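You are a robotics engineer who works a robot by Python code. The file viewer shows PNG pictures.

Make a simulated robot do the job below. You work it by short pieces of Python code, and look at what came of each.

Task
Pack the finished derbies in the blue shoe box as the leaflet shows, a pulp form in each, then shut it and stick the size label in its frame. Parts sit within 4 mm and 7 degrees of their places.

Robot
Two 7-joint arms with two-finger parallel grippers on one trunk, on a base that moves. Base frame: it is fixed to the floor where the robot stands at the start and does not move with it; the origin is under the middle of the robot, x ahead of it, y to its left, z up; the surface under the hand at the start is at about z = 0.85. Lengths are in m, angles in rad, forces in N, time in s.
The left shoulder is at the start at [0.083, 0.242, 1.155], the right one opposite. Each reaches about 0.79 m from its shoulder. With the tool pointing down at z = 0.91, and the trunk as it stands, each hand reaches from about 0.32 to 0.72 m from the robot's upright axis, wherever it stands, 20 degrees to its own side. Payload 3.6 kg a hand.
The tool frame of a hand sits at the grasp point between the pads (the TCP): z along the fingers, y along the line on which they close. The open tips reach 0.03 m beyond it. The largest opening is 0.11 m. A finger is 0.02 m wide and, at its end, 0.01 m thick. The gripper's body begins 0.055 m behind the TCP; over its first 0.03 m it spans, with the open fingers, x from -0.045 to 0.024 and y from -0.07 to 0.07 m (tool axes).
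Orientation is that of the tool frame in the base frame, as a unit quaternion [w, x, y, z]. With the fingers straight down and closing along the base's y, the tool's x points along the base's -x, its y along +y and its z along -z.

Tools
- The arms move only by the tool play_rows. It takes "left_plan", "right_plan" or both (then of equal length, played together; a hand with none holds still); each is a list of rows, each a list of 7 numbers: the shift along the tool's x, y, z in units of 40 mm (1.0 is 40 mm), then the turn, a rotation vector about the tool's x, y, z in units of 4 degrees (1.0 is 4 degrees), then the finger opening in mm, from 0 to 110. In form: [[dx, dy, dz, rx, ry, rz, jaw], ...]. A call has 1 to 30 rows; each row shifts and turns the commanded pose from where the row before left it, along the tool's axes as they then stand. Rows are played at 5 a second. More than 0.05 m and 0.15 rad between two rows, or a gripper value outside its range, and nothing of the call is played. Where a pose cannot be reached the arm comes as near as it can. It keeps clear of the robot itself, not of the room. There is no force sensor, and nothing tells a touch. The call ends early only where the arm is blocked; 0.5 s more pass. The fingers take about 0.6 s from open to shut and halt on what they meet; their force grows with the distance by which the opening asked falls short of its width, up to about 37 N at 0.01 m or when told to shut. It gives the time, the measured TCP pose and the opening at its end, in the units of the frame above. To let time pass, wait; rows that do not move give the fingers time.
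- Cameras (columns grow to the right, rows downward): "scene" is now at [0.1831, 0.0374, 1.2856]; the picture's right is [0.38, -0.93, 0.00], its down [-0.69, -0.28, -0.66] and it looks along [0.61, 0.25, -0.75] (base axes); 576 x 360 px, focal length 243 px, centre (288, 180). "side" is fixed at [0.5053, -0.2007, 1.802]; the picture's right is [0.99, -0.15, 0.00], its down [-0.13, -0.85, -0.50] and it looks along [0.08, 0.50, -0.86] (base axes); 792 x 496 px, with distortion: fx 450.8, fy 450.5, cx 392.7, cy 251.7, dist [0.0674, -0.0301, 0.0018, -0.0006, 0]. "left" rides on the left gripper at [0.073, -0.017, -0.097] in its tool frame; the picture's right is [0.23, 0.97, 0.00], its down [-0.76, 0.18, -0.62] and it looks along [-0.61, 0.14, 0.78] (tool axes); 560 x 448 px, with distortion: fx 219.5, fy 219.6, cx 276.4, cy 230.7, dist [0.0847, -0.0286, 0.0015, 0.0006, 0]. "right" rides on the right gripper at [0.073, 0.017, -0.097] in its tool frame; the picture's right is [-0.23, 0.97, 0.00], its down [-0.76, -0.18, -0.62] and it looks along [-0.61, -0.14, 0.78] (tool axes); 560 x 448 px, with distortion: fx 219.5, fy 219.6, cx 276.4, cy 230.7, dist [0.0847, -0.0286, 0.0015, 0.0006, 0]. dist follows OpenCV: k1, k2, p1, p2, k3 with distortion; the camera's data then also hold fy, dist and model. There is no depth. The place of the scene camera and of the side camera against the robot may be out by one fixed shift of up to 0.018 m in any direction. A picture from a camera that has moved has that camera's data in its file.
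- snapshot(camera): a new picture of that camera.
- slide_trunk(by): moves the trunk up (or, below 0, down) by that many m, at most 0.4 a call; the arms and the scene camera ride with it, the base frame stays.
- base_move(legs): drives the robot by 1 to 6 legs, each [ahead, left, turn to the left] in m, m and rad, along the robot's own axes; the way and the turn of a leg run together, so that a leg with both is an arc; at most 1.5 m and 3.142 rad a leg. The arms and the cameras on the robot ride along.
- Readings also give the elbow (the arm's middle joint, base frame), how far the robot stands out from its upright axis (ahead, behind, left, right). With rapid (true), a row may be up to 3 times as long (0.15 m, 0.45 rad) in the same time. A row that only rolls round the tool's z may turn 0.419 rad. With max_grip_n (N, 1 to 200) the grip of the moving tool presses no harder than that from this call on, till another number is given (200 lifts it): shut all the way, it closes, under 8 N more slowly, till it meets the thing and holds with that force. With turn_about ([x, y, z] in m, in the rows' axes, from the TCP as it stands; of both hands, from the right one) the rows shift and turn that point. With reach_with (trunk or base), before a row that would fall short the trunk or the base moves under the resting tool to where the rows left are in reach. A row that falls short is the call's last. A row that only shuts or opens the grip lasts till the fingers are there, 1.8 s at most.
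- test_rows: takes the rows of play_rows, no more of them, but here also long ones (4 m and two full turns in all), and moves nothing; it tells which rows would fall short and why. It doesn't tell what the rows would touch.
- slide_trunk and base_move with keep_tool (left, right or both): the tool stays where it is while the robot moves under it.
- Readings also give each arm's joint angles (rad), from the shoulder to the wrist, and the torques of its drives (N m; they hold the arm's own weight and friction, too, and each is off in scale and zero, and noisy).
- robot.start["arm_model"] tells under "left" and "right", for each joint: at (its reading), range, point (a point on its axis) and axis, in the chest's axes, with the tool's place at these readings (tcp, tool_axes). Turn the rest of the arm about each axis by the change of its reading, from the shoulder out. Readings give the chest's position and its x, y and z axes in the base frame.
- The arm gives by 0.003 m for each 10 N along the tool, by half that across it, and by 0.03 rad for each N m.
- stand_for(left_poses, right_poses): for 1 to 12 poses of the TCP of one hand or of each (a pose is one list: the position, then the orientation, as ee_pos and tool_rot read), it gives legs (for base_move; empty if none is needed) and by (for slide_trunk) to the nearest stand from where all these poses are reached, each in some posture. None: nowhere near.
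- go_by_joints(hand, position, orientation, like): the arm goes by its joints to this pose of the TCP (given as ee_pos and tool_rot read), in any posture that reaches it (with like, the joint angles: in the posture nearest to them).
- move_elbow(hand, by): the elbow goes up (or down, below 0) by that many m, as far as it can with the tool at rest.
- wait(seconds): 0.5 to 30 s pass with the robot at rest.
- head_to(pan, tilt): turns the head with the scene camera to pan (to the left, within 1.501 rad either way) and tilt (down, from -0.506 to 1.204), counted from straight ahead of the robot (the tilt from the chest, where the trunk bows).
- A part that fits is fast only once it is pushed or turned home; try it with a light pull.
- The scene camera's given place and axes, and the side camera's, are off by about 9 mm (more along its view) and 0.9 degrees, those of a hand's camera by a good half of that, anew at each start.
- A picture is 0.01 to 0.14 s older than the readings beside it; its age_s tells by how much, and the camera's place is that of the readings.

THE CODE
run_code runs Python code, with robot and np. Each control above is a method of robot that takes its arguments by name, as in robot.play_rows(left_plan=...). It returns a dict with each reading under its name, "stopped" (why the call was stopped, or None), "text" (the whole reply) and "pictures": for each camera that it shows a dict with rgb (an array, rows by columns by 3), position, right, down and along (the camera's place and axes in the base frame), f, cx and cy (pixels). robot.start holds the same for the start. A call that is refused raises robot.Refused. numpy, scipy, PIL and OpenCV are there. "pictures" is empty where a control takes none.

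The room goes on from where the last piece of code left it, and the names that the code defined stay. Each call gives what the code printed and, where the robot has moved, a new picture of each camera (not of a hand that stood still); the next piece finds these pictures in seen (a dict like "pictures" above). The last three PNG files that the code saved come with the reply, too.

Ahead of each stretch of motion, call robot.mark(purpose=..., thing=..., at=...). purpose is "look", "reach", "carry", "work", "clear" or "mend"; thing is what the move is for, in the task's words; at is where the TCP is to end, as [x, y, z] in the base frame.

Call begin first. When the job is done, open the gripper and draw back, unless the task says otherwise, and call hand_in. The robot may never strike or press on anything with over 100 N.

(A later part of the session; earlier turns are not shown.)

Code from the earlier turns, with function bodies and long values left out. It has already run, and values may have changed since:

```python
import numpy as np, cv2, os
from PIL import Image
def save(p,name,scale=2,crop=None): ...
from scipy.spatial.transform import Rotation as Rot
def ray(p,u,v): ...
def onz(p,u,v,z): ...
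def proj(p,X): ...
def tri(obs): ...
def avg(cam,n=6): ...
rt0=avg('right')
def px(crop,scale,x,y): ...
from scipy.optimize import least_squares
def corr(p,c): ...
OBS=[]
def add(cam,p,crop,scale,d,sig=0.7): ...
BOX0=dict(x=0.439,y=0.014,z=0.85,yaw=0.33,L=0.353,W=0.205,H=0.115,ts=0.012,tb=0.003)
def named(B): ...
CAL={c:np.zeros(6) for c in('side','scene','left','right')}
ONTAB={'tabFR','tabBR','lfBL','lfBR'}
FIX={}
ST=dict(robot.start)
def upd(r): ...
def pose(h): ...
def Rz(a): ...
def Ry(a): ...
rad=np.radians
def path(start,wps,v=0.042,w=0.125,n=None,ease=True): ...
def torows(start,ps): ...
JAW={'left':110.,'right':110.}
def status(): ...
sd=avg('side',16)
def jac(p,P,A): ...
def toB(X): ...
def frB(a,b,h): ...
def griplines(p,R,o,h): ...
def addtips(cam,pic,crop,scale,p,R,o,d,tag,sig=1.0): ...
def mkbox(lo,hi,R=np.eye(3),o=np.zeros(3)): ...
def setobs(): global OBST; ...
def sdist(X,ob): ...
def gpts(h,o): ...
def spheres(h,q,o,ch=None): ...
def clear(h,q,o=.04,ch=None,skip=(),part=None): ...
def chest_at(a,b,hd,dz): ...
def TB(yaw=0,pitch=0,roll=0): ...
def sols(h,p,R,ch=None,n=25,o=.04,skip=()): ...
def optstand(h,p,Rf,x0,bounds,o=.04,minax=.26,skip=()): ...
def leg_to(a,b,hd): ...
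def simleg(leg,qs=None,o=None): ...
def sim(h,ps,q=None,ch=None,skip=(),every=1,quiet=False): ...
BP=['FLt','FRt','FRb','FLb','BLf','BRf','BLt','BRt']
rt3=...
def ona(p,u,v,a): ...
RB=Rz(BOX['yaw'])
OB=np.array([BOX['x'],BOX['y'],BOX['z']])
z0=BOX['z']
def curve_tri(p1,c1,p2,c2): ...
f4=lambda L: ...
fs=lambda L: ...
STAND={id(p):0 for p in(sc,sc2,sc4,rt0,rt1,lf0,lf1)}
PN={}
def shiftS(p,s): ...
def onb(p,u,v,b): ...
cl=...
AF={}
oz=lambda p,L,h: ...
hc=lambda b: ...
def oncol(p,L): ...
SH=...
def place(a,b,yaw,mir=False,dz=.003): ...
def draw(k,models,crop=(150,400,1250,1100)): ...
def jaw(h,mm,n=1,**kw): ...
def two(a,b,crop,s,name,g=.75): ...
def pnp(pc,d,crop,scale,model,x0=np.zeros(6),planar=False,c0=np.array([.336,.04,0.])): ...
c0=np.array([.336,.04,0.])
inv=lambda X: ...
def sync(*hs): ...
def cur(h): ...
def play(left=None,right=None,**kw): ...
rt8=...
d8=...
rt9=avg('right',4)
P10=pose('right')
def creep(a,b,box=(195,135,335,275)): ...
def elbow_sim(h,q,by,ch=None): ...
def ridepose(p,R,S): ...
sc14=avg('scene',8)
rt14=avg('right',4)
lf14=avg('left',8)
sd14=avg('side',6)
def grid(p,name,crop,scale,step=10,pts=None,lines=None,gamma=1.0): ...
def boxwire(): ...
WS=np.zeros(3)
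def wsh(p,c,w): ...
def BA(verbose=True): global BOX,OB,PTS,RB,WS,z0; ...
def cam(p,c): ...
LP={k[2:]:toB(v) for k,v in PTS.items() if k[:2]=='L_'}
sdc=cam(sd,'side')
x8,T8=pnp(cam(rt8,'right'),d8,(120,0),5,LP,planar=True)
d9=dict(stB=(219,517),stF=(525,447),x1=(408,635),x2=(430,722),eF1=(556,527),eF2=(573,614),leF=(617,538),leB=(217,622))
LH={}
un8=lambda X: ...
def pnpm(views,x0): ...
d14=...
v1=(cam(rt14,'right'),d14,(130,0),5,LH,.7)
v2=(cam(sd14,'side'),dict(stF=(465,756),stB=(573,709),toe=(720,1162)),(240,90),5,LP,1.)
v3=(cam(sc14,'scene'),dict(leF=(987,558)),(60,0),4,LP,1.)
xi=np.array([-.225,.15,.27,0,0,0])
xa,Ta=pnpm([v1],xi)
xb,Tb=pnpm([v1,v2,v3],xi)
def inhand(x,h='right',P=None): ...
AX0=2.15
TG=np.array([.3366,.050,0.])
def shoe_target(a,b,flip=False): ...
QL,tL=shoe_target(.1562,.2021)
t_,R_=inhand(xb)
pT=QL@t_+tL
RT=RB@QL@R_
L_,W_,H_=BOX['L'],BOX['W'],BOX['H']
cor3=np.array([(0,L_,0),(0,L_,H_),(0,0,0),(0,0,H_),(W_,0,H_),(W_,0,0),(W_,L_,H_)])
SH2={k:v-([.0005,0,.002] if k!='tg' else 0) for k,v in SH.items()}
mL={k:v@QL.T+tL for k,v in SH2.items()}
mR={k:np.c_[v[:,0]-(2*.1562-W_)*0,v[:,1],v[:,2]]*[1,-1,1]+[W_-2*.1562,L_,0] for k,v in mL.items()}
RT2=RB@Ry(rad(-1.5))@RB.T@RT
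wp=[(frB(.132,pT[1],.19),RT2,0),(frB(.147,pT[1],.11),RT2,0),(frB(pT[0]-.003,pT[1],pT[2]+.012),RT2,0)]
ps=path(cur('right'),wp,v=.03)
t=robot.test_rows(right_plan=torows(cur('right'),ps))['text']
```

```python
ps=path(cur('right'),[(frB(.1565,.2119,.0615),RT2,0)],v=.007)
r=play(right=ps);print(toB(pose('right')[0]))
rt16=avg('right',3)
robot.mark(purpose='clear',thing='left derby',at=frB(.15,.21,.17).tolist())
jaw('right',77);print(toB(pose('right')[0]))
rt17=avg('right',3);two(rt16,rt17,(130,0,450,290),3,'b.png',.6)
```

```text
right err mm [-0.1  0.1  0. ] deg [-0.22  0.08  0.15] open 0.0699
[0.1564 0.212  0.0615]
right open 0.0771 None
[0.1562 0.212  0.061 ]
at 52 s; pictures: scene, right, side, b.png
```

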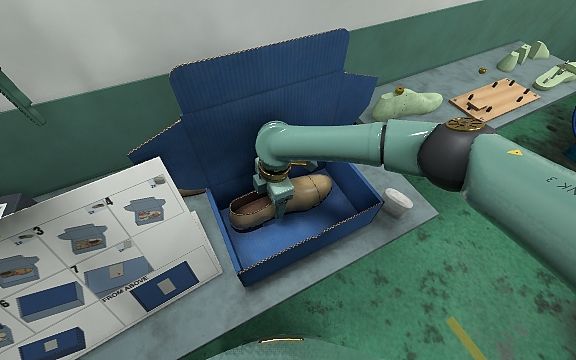

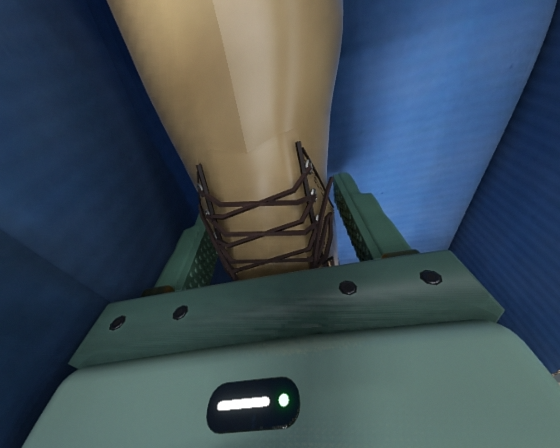

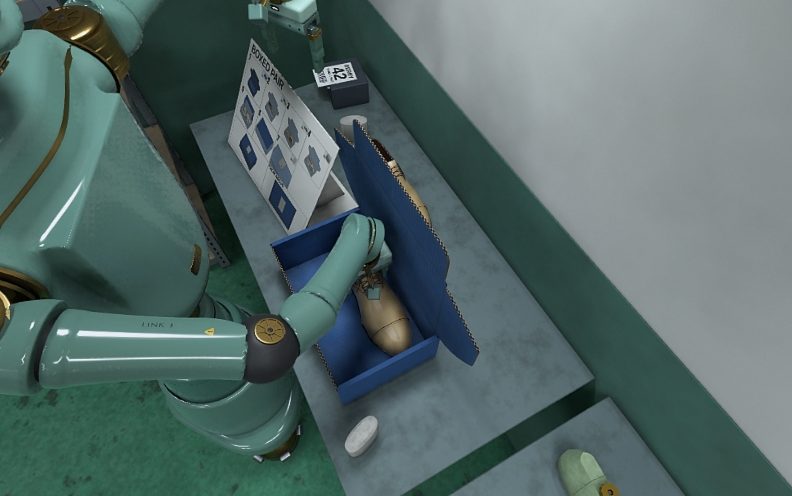

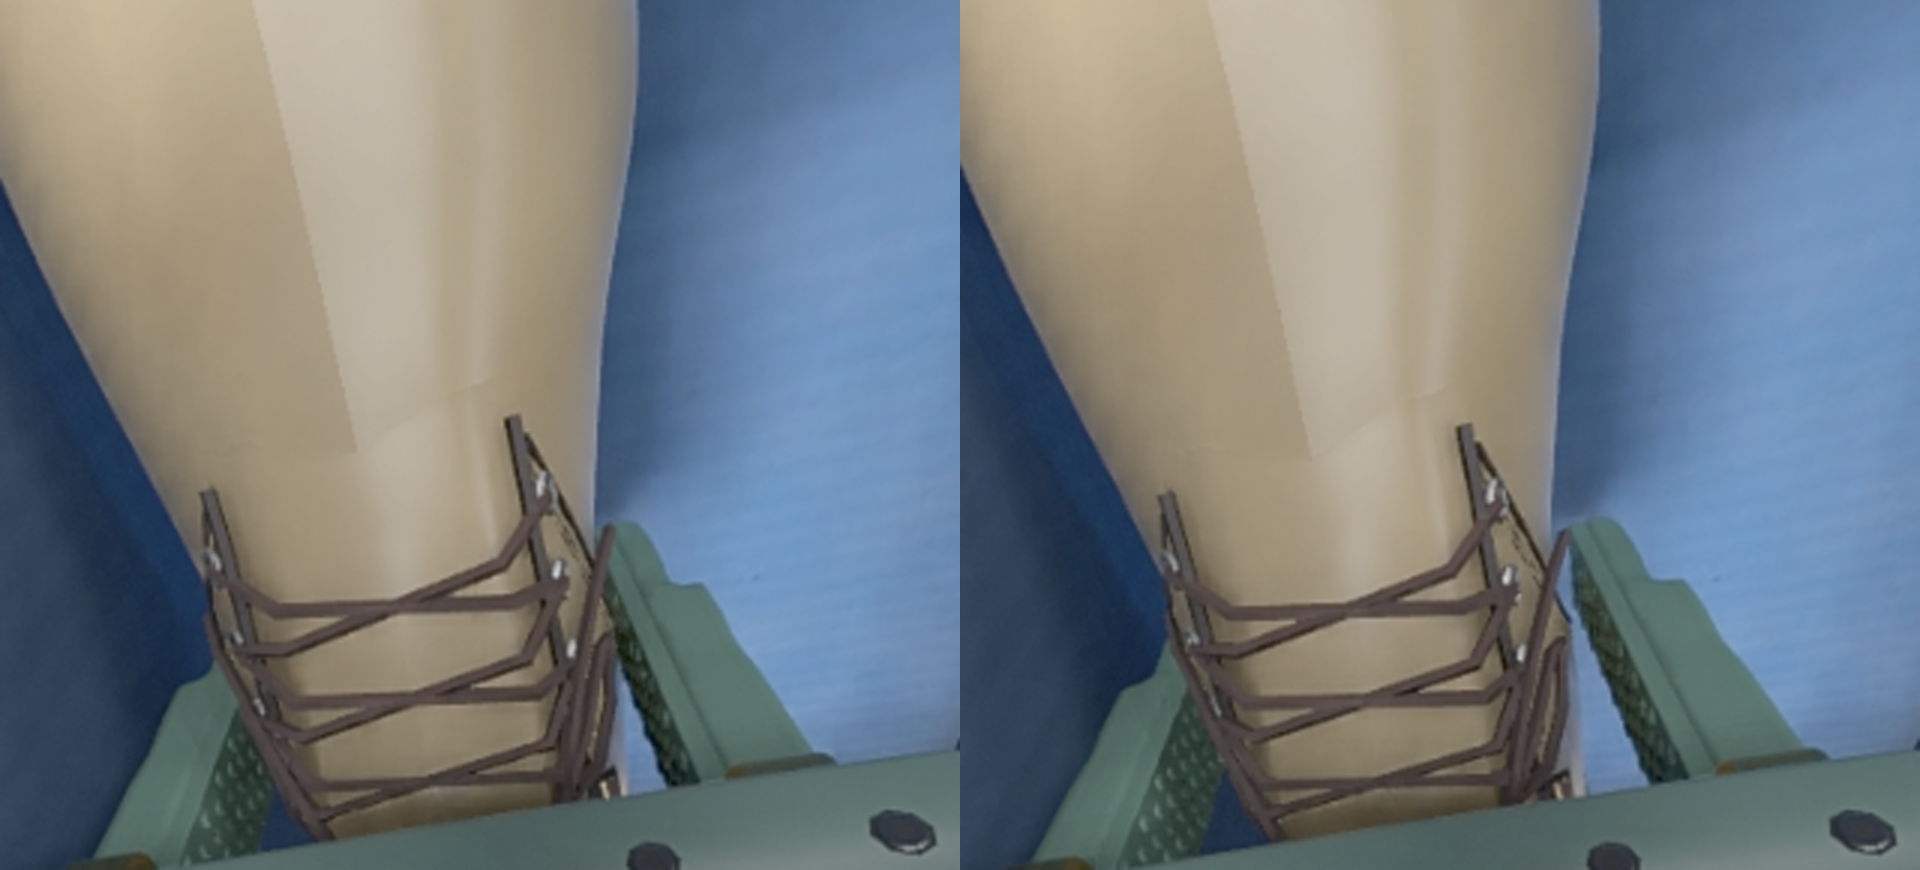

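```python
sdc=cam(sd,'side')
def ellipse(p,pts,h):
    X=np.array([toB(onz(p,*a,z0+h))[:2] for a in pts]);(cx,cy),(d1,d2),ang=cv2.fitEllipse((X*1000).astype(np.float32))
    if d1<d2: d1,d2,ang=d2,d1,ang+90
    return np.array([cx,cy])/1000,round(d1,1),round(d2,1),round((ang+90)%180-90,1)
def outline(p,seed,thr,r=40):
    im=cv2.resize(p['rgb'],None,fx=4,fy=4,interpolation=cv2.INTER_CUBIC).astype(float).mean(2)
    m=(im>thr).astype(np.uint8);n,lab=cv2.connectedComponents(m);k=lab[int(seed[1]*4+2),int(seed[0]*4+2)]
    c=max(cv2.findContours((lab==k).astype(np.uint8),cv2.RETR_EXTERNAL,cv2.CHAIN_APPROX_NONE)[0],key=len)[::3,0]
    return (c+.5)/4-.5
g0=rt0['rgb'].astype(float).mean(2);print(g0[218,242],g0[200,245],g0[240,235])
print('form1',ellipse(cam(rt0,'right'),outline(rt0,(242,218),(g0[218,242]+g0[200,245])/2+10),.0634))
gR=(toB(PTS['R_tgF'])+toB(PTS['R_tgB']))/2;print(gR)
pR=path(cur('right'),[(frB(.156,.2115,.095),RT2,77),(frB(.145,.205,.16),RT2,77),(frB(.12,.16,.25),TB(90,5,0),70)],v=.03)
sync('left')
pLf=path(cur('left'),[(frB(.30,.50,.375),TB(72,-3),100),(frB(.338,.46,.29),TB(90,-3),100),(frB(.340,.448,.165),TB(90,-2),100)],v=.036)
qL=sim('left',pLf,every=2)
t=robot.test_rows(left_plan=torows(cur('left'),pLf))['text'];print(t)
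print(robot.test_rows(right_plan=torows(cur('right'),pR))['text'],len(pR),len(pLf))
```

```text
201.66666666666666 70.0 135.33333333333334
form1 (array([ 0.0077, -0.0759]), 78.4, 34.1, 19.9)
[0.3385 0.4466 0.1036]
0 [0.205 0.552 0.397] [ 1.64  1.24 -1.21  2.06  2.71 -2.45  2.82] e0.000 clr 0.077 wingL 11 elb [0.1  0.8  0.49]
2 [0.242 0.536 0.394] [ 1.64  1.16 -1.24  1.91  2.63 -2.41  2.95] e0.000 clr 0.090 wingL 11 elb [0.12 0.78 0.49]
4 [0.275 0.516 0.385] [ 1.79  1.08 -1.48  1.76  2.51 -2.21  2.97] e0.000 clr 0.091 leaf 23 elb [0.13 0.76 0.51]
6 [0.307 0.495 0.37 ] [ 1.96  0.98 -1.79  1.61  2.43 -1.95  2.97] e0.000 clr 0.066 wingL 23 elb [0.14 0.74 0.54]
8 [0.334 0.467 0.315] [ 1.97  0.85 -2.01  1.48  2.34 -1.65  2.97] e0.000 clr 0.054 wingL 19 elb [0.15 0.7  0.54]
10 [0.339 0.454 0.249] [ 1.9   0.77 -2.14  1.43  2.26 -1.42  2.95] e0.000 clr 0.057 wingL 19 elb [0.16 0.68 0.53]
12 [0.34  0.448 0.182] [ 1.75  0.71 -2.15  1.36  2.16 -1.28  2.91] e0.000 clr 0.058 wingL 13 elb [0.17 0.66 0.49]
13 [0.34  0.448 0.165] [ 1.71  0.7  -2.15  1.34  2.14 -1.25  2.89] e0.000 clr 0.058 wingL 13 elb [0.17 0.65 0.48]
worst (np.float64(0.054142996156757155), 'wingL', 19)
every row is in reach
every row is in reach 8 14
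at 52 s; pictures: scene, side
```

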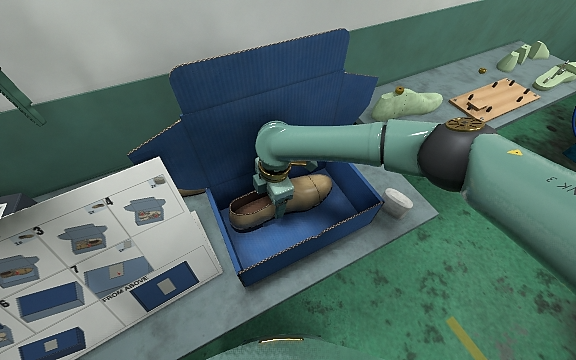

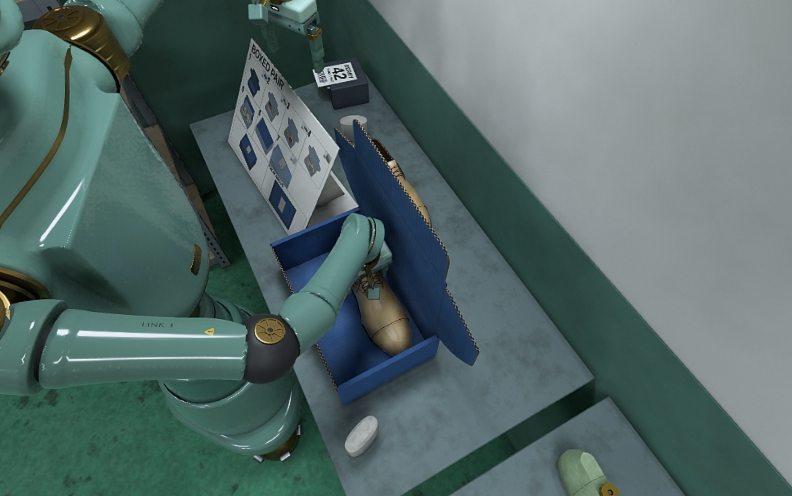

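```python
robot.mark(purpose='clear',thing='left derby',at=frB(.12,.16,.25).tolist())
r=play(right=pR)
rt18=avg('right',6);sd18=avg('side',6);sc18=avg('scene',6)
QL,tL=shoe_target(.157,.2021)
tp=[frB(*(QL@LP[k]+tL)) for k in('heel','toe','stF','stB','leF','leB','tgF','tgB','x2')]
grid(cam(rt18,'right'),'a.png',(100,0,460,290),5,0,gamma=.6,pts=[PTS[k] for k in BP+['FLf']]+tp)
```

```text
right err mm [-0.6  1.5  0.2] deg [ 0.12 -0.16  0.14] open 0.0705
at 55 s; pictures: scene, right, side, a.png
```

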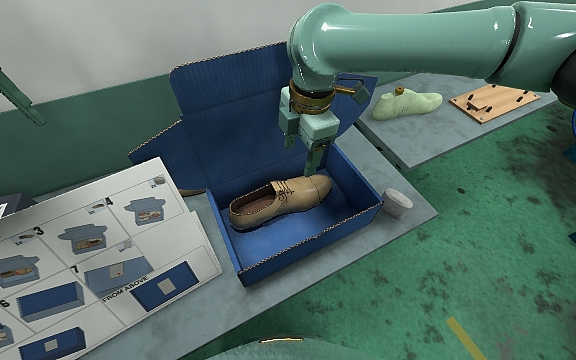

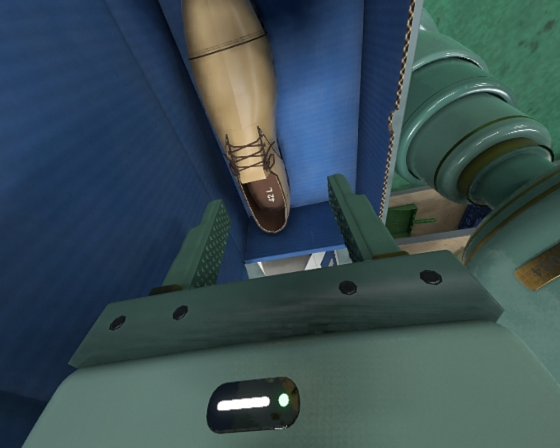

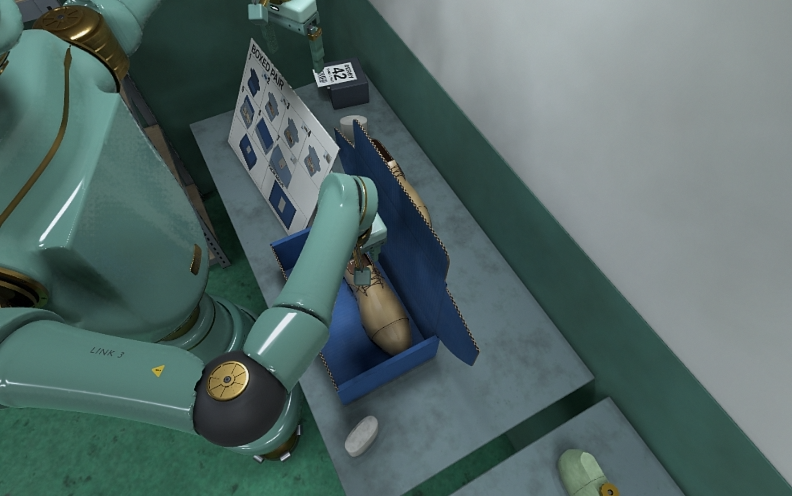

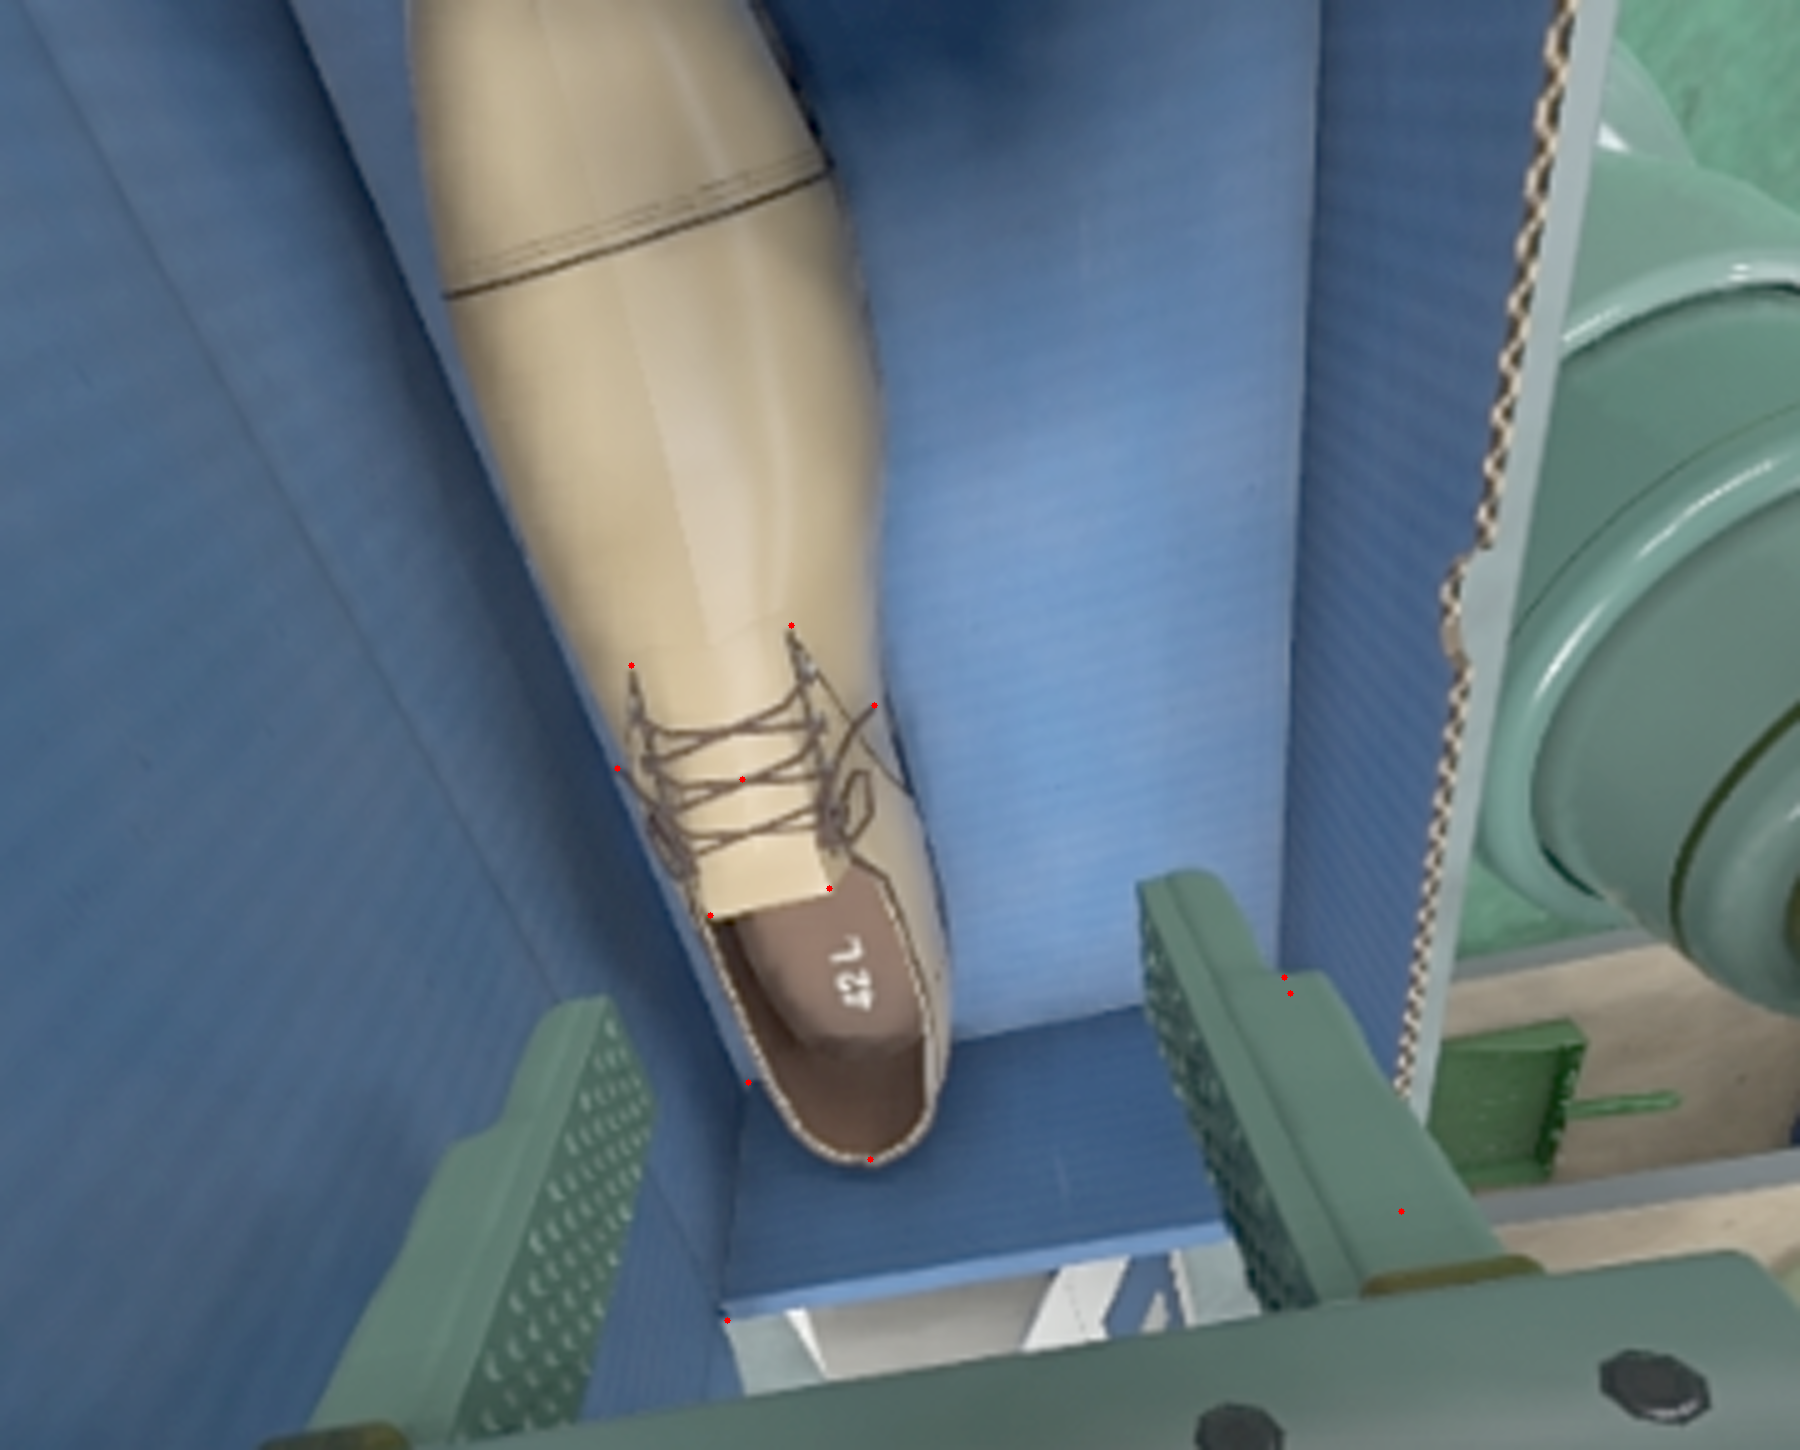

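```python
sync('right')
pR=path(cur('right'),[(frB(.05,0.0,.24),TB(50,0),64),(frB(.0077,-.0759,.15),TB(20,0),60)],n=len(pLf))
sim('right',pR,every=4)
t=robot.test_rows(left_plan=torows(cur('left'),pLf),right_plan=torows(cur('right'),pR))['text'];print(t)
if 'every row' in t:
    robot.mark(purpose='reach',thing='right derby and pulp form',at=frB(.34,.448,.06).tolist())
    r=play(left=pLf,right=pR);status();print(clear('left',ST['left_joint angles'],.1))
    lf19=avg('left',8);rt19=avg('right',6);P19=dict(left=pose('left'),right=pose('right'))
    save(lf19,'a.png',5,(120,0,440,290));save(rt19,'b.png',5,(120,0,440,290))
```

```text
0 [0.115 0.149 0.25 ] [ 1.64  0.41 -1.71  1.67  2.12 -1.64 -0.2 ] e0.000 clr 0.040 lid 24 elb [-0.1  -0.06  0.48]
4 [0.076 0.056 0.246] [ 1.69  0.67 -1.79  1.8   2.09 -1.63  0.04] e0.000 clr 0.080 lid 24 elb [-0.16 -0.11  0.49]
8 [ 0.042 -0.017  0.233] [ 1.71  0.85 -1.86  1.83  2.05 -1.6   0.25] e0.000 clr 0.088 wR 23 elb [-0.21 -0.14  0.49]
12 [ 0.011 -0.071  0.161] [ 1.58  0.96 -1.91  1.77  1.87 -1.42  0.42] e0.000 clr 0.037 wR 22 elb [-0.25 -0.15  0.46]
13 [ 0.008 -0.076  0.15 ] [ 1.55  0.97 -1.92  1.75  1.85 -1.39  0.44] e0.000 clr 0.038 wF 22 elb [-0.25 -0.15  0.45]
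worst (np.float64(0.03704584845420717), 'wR', 22)
every row is in reach
left err mm [ 0.8 -1.1  0.5] deg [-0.17 -0.27  0.22] open 0.1003
right err mm [-0.6 -3.4  2. ] deg [-0.04  0.11 -0.36] open 0.0604
left [0.6202 0.5501 1.0165] open 0.1003 q [ 1.64  0.73 -2.03  1.34  2.08 -1.31  2.93] elbow [0.3918, 0.6992, 1.3233]
right [ 0.4752 -0.0557  1.003 ] open 0.0604 q [ 1.54  0.97 -1.91  1.75  1.85 -1.4   0.44] elbow [0.2555, -0.207, 1.3067]
t 58.3 base [0.0646, 0.2954, -0.085] trunk [-0.441, 0.322] chest [0.0844, 0.2935, 1.3298] [0.9947, -0.0896, -0.0501]
(np.float64(0.057454481506296125), 'wingL', 12)
at 58 s; pictures: scene, right, left, side, a.png, b.png
```

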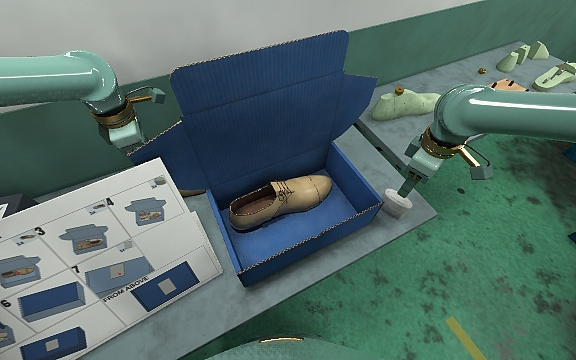

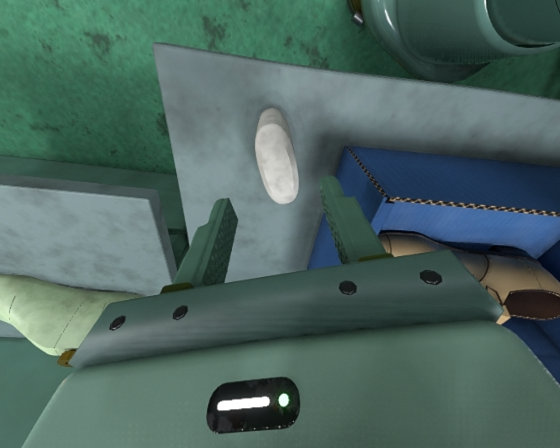

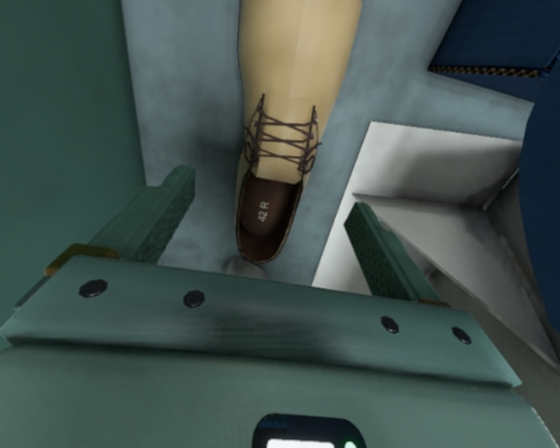

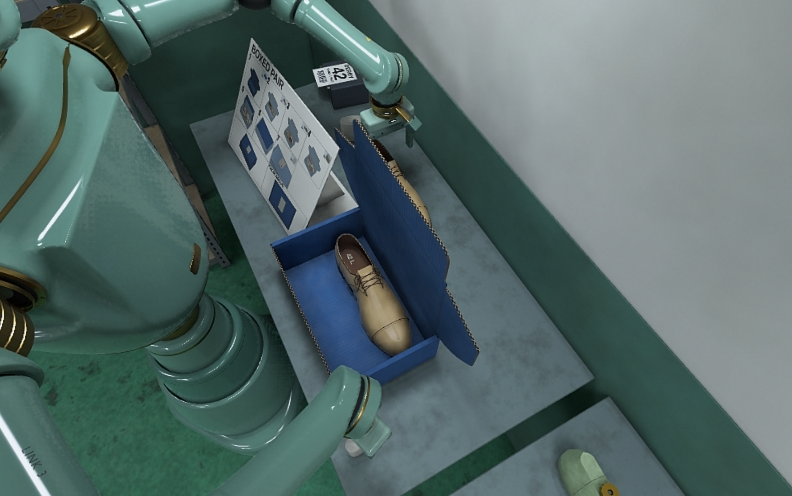

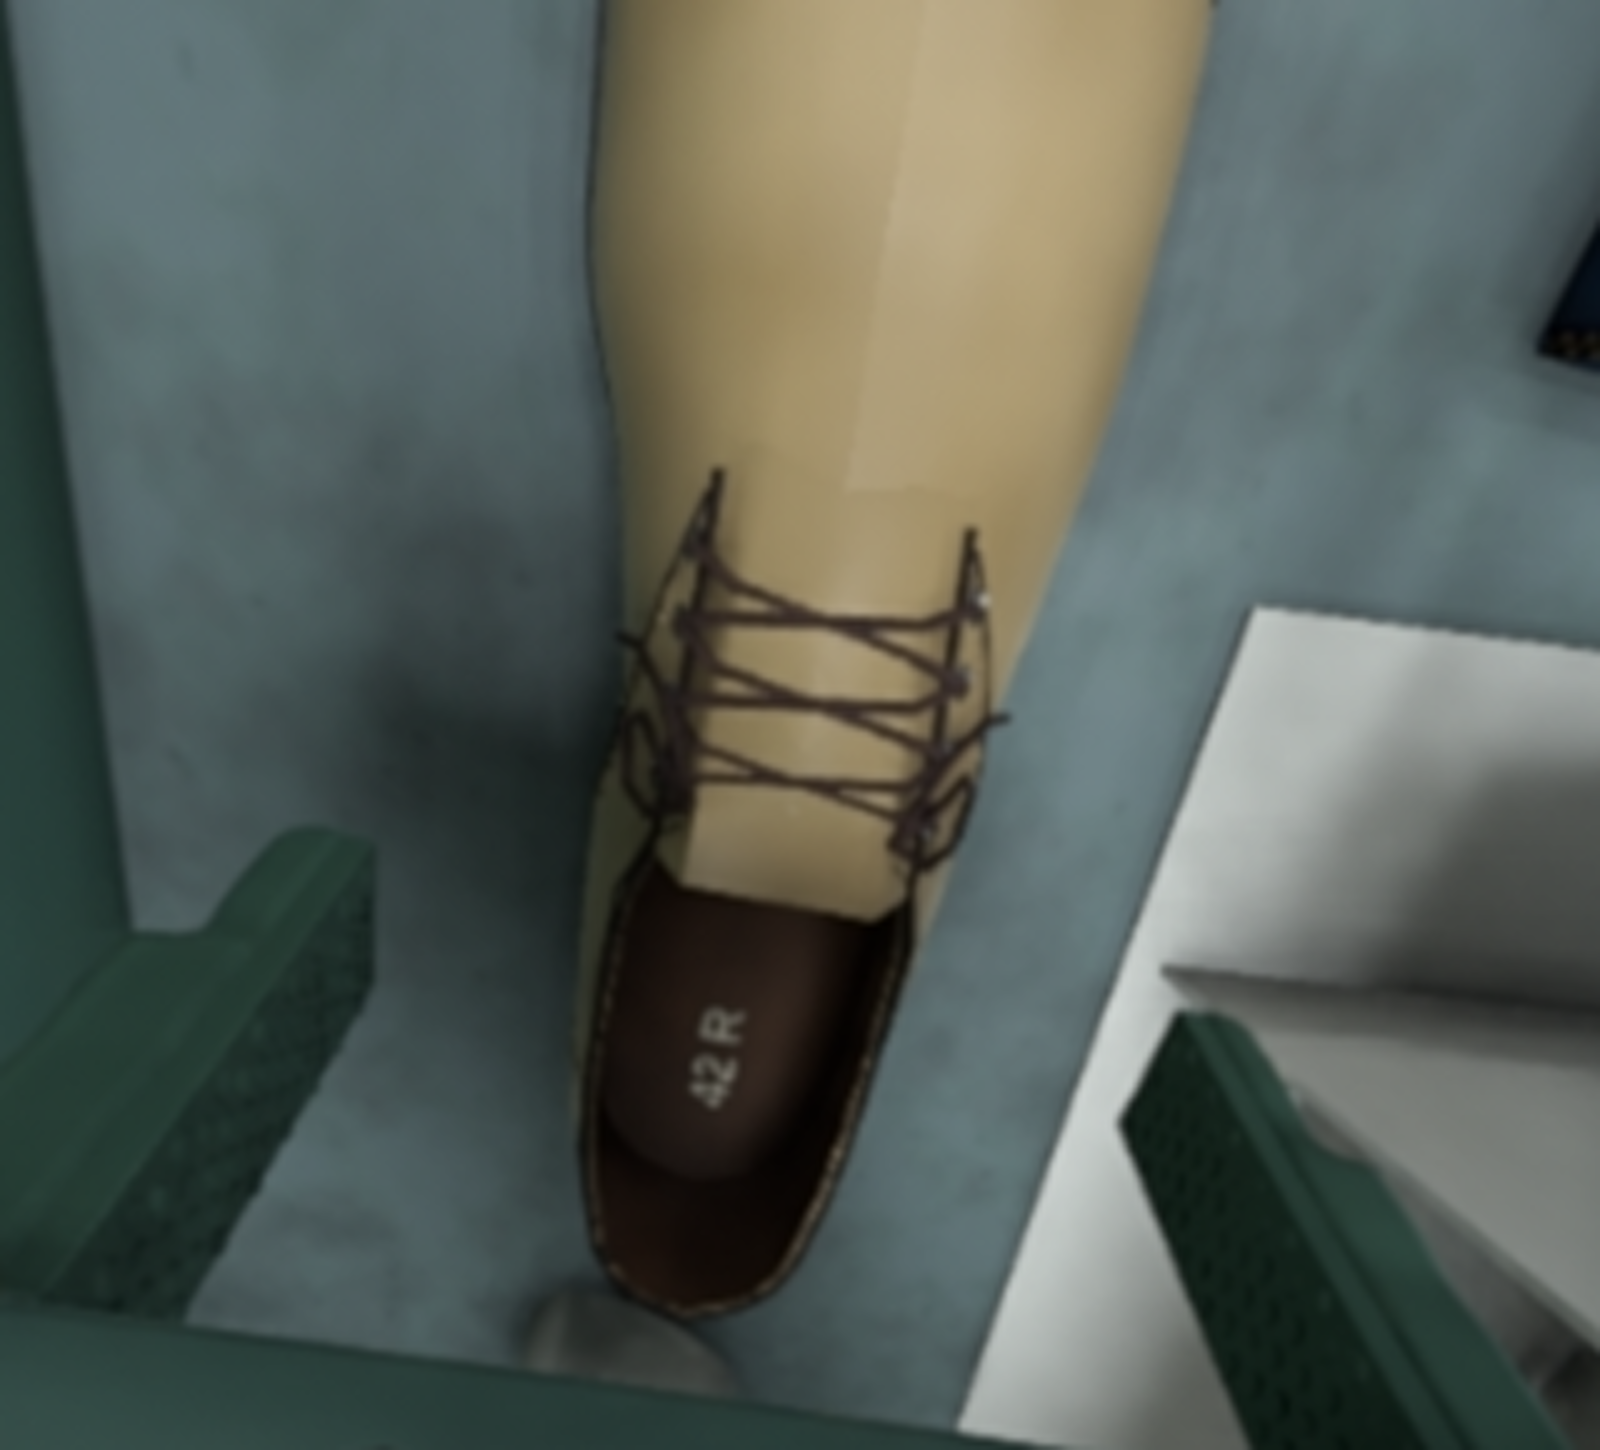

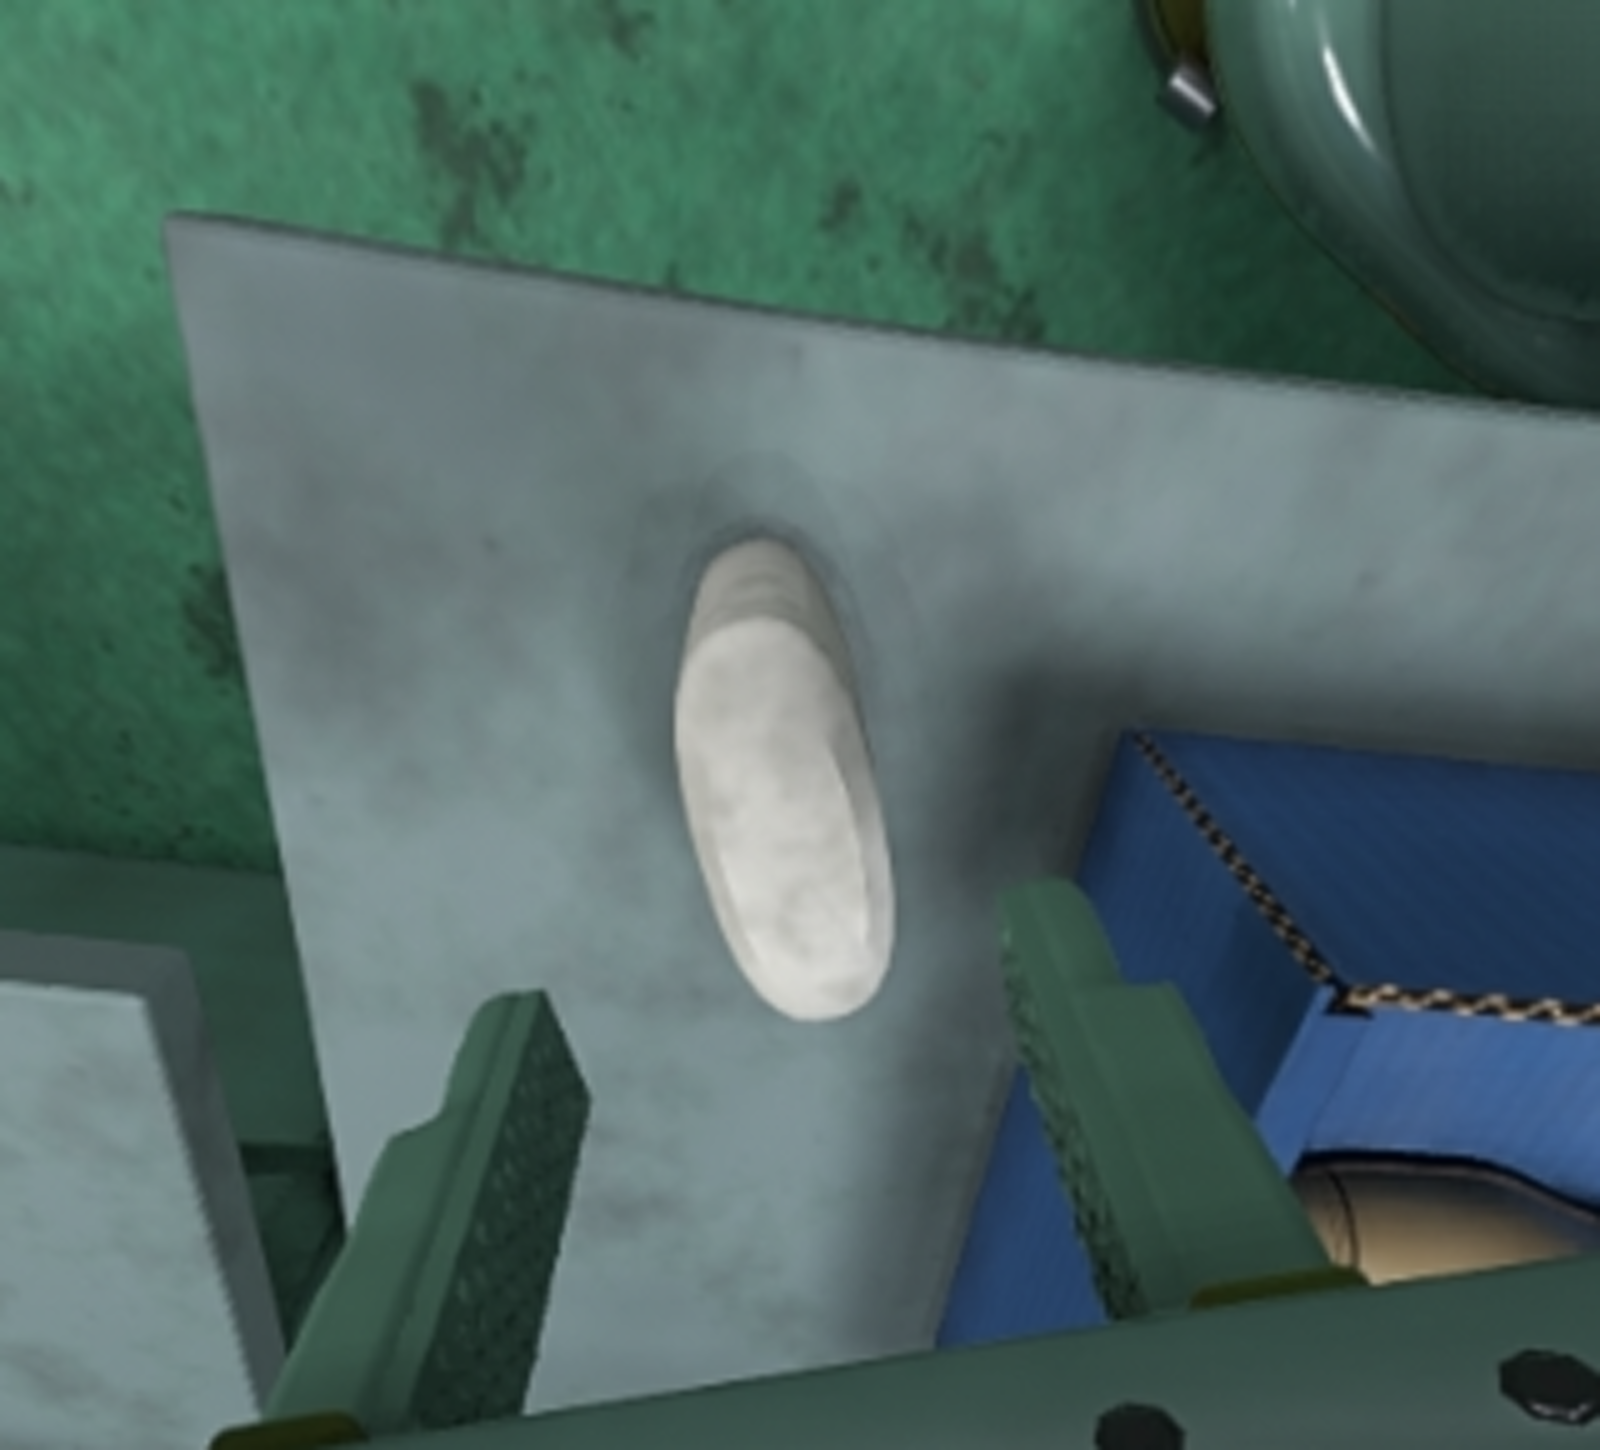

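```python
dR=dict(stB=(719,468),stF=(971,528),x1=(830,622),x2=(822,708),x3=(798,783),tgB=(682,886),tgF=(870,921),leB=(617,638),leF=(1010,717),heel=(686,1318),kB=(622,893))
add('left',lf19,(120,0),5,{**{'R_'+k:dR[k] for k in('stF','tgB','tgF','leF')},'BLb':(1538,352)},.7)
addtips('left',lf19,(120,0),5,*P19['left'],.1003,{(1,-1):(374,843),(-1,-1):(374,968),(1,1):(1182,1013),(-1,1):(1121,1124)},'l19',1.)
add('right',rt19,(120,0),5,dict(tabFR=(163,222),FRb=(1128,731),FRt=(1322,987)),.7)
add('right',rt18,(100,0),5,dict(BLf=(748,1083),BLt=(726,1319)),.7)
BA()
LPo=LP
LP={k[2:]:toB(v) for k,v in PTS.items() if k[:2]=='L_'};LP['toe']=toB(onz(cam(sd,'side'),*fs([(945,1572)])[0],z0+.011))
tgm=(LP['tgF']+LP['tgB'])/2;axd=LP['heel']-LP['toe'];AX0=np.degrees(np.arctan2(axd[0],axd[1]));print(AX0,tgm)
CL={k:Rz(rad(AX0))@(v-[tgm[0],tgm[1],0]) for k,v in LP.items() if k!='L'}   # canonical left shoe: origin under the tongue's top edge, heel toward +b
sw=lambda k:k.replace('F','#').replace('B','F').replace('#','B')
CR={sw(k):v*[-1,1,1] for k,v in CL.items()}
def fit2(views,x0,planar=True):
    def T(x,M):
        if planar: x=np.array([x[0],x[1],x0[2],0,0,x[5]])
        return M@Rot.from_rotvec(x[3:]).as_matrix().T+x[:3]
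    def f(x): return np.concatenate([((proj(pc,OB+T(x,np.array([M[k] for k in d]))@RB.T)-[px(cr,s,*d[k]) for k in d])/sg).ravel() for pc,d,cr,s,M,sg in views]+[(x-x0)*1e-3])
    res=least_squares(f,x0,loss='soft_l1',x_scale=.001);print('pos',res.x[:3].round(4),'rot',np.degrees(res.x[3:]).round(2),'rms',np.sqrt((res.fun[:-6]**2).mean()).round(2))
    return res.x
xR=fit2([(cam(lf19,'left'),dR,(120,0),5,CR,.7)],np.array([.339,.447,0,0,0,0]))
fit2([(cam(lf19,'left'),dR,(120,0),5,CR,.7)],np.array([.339,.447,0,0,0,0]),False)
print({k:toB(PTS['R_'+k]) for k in('tgF','tgB')},'toe',toB(onz(cam(rt3,'right'),*f4([(828,912)])[0],z0+.011)),Rz(xR[5])@CR['toe']+xR[:3])
rt19c=cam(rt19,'right')
top=f4([(762,617),(700,655),(676,720),(684,800),(710,900),(750,985),(810,1020),(865,1005),(892,940),(888,850),(865,750),(835,680),(800,630)])
for h in(.058,.061,.064): print(h,ellipse(rt19c,top,h),ellipse(cam(rt0,'right'),outline(rt0,(242,218),(g0[218,242]+g0[200,245])/2+25),h))
print('bottom end',toB(onz(rt19c,*f4([(760,540)])[0],z0)),toB(PTS['form1']))
```

```text
{'x': 0.4442, 'y': 0.0166, 'z': 0.8509, 'yaw': 0.3315, 'L': 0.3542, 'W': 0.215, 'H': 0.1135, 'ts': 0.0105, 'tb': 0.0032} [ 0.0054  0.0057 -0.0012]
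side [ 0.0021 -0.0067 -0.0006 -0.0011  0.0005  0.0042]
scene [ 0.0045  0.0046  0.0065  0.0028  0.0131 -0.0076]
left [-0.0001  0.0002  0.005   0.0026  0.0015  0.0055]
right [-0.0025 -0.0002 -0.005  -0.0032  0.0083  0.0043]
rms 0.6168857329922954
   side lidL [ 0.1156 -1.7029]
   side g3 [-0.0047  1.7251]
   side tipl101 [-2.2835  0.2157]
   right tipr411 [-0.9702 -1.6981]
   right tipr41-1 [ 0.4185 -1.6486]
   left tipl19-1-1 [0.357 4.189]
2.147411532555369 [0.3368 0.0576 0.104 ]
pos [0.3393 0.4468 0.    ] rot [0. 0. 2.] rms 0.97
pos [ 0.3397  0.4469 -0.0004] rot [ 0.02 -0.25  1.97] rms 0.95
{'tgF': array([0.3247, 0.4474, 0.1016]), 'tgB': array([0.3546, 0.4474, 0.1036])} toe [0.3416 0.2607 0.011 ] [0.3457 0.2619 0.011 ]
0.058 (array([ 0.0101, -0.0743]), 79.1, 35.7, 19.5) (array([ 0.0107, -0.08  ]), 81.6, 31.0, 19.5)
0.061 (array([ 0.0089, -0.0745]), 77.8, 35.1, 19.5) (array([ 0.0092, -0.0783]), 80.8, 30.8, 19.5)
0.064 (array([ 0.0076, -0.0747]), 76.6, 34.6, 19.5) (array([ 0.0076, -0.0767]), 80.0, 30.5, 19.5)
bottom end [-0.0276 -0.0843  0.    ] [ 0.0066 -0.0746  0.0637]
at 58 s; pictures: none, as the robot has not moved
```

```python
OBS[:]=[o for o in OBS if o[2]!='tipl19-1-1']
sync()
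yR=1.6;gL=np.array([.3393,.4468,0])+Rz(rad(yR))@[-.001,-.006,.0585];RgL=TB(90+yR,0)
gF=np.array([.008,-.0747,.082]);RgF=TB(19.5,0)
pa=path(cur('left'),[(frB(*gL)+[0,0,.04],RgL,98),(frB(*gL),RgL,94)],v=.028);pb=path(cur('right'),[(frB(*gF)+[0,0,.025],RgF,54),(frB(*gF),RgF,50)],n=len(pa))
sim('left',pa,every=2)
t=robot.test_rows(left_plan=torows(cur('left'),pa),right_plan=torows(cur('right'),pb))['text'];print(t)
if 'every row' in t:
    r=play(left=pa,right=pb)
    lf20=avg('left',4);rt20=avg('right',3);P20=dict(left=pose('left'),right=pose('right'))
    r=upd(robot.play_rows(left_plan=[[0]*6+[0]],right_plan=[[0]*6+[29]]));JAW.update(left=0.,right=29.);status()
    lf21=avg('left',4);rt21=avg('right',3);P21=dict(left=pose('left'),right=pose('right'))
    for h in P21: print(h,'deflection',(P21[h][0]-P20[h][0])@RB*1000,toB(P21[h][0]))
    two(lf20,lf21,(110,0,430,290),3,'a.png',.7);two(rt20,rt21,(130,0,450,290),3,'b.png',.9)
```

```text
0 [0.34  0.445 0.152] [ 1.62  0.71 -2.03  1.31  2.07 -1.29  2.93] e0.000 clr 0.057 wingL 12 elb [0.17 0.65 0.46]
2 [0.338 0.441 0.099] [ 1.5   0.62 -2.04  1.18  2.03 -1.21  2.9 ] e0.000 clr 0.046 wingL 77 elb [0.17 0.63 0.43]
4 [0.338 0.441 0.058] [ 1.41  0.57 -2.03  1.07  2.01 -1.15  2.84] e0.000 clr 0.029 table 23 elb [0.17 0.62 0.41]
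worst (np.float64(0.028535489758784952), 'table', 23)
every row is in reach
left err mm [-0.5  0.9  0.8] deg [ 0.48  0.09 -0.39] open 0.0935
right err mm [ 0.1  2.1 -1.8] deg [0.07 0.15 0.3 ] open 0.0505
left [0.6205 0.5443 0.9088] open 0.0722 q [ 1.41  0.57 -2.05  1.07  2.01 -1.15  2.84] elbow [0.4092, 0.6558, 1.2585]
right [ 0.4745 -0.0508  0.931 ] open 0.0307 q [ 1.38  0.89 -1.91  1.62  1.72 -1.25  0.39] elbow [0.2699, -0.1901, 1.2666]
t 61.0 base [0.0646, 0.2954, -0.085] trunk [-0.441, 0.322] chest [0.0852, 0.2943, 1.3289] [0.9947, -0.0896, -0.0506]
left deflection [ 0.1566 -0.1596 -1.4   ] [0.3384 0.4416 0.0579]
right deflection [-2.0631 -0.7706 -0.1   ] [ 0.0067 -0.0735  0.0801]
at 61 s; pictures: scene, right, left, side, a.png, b.png
```

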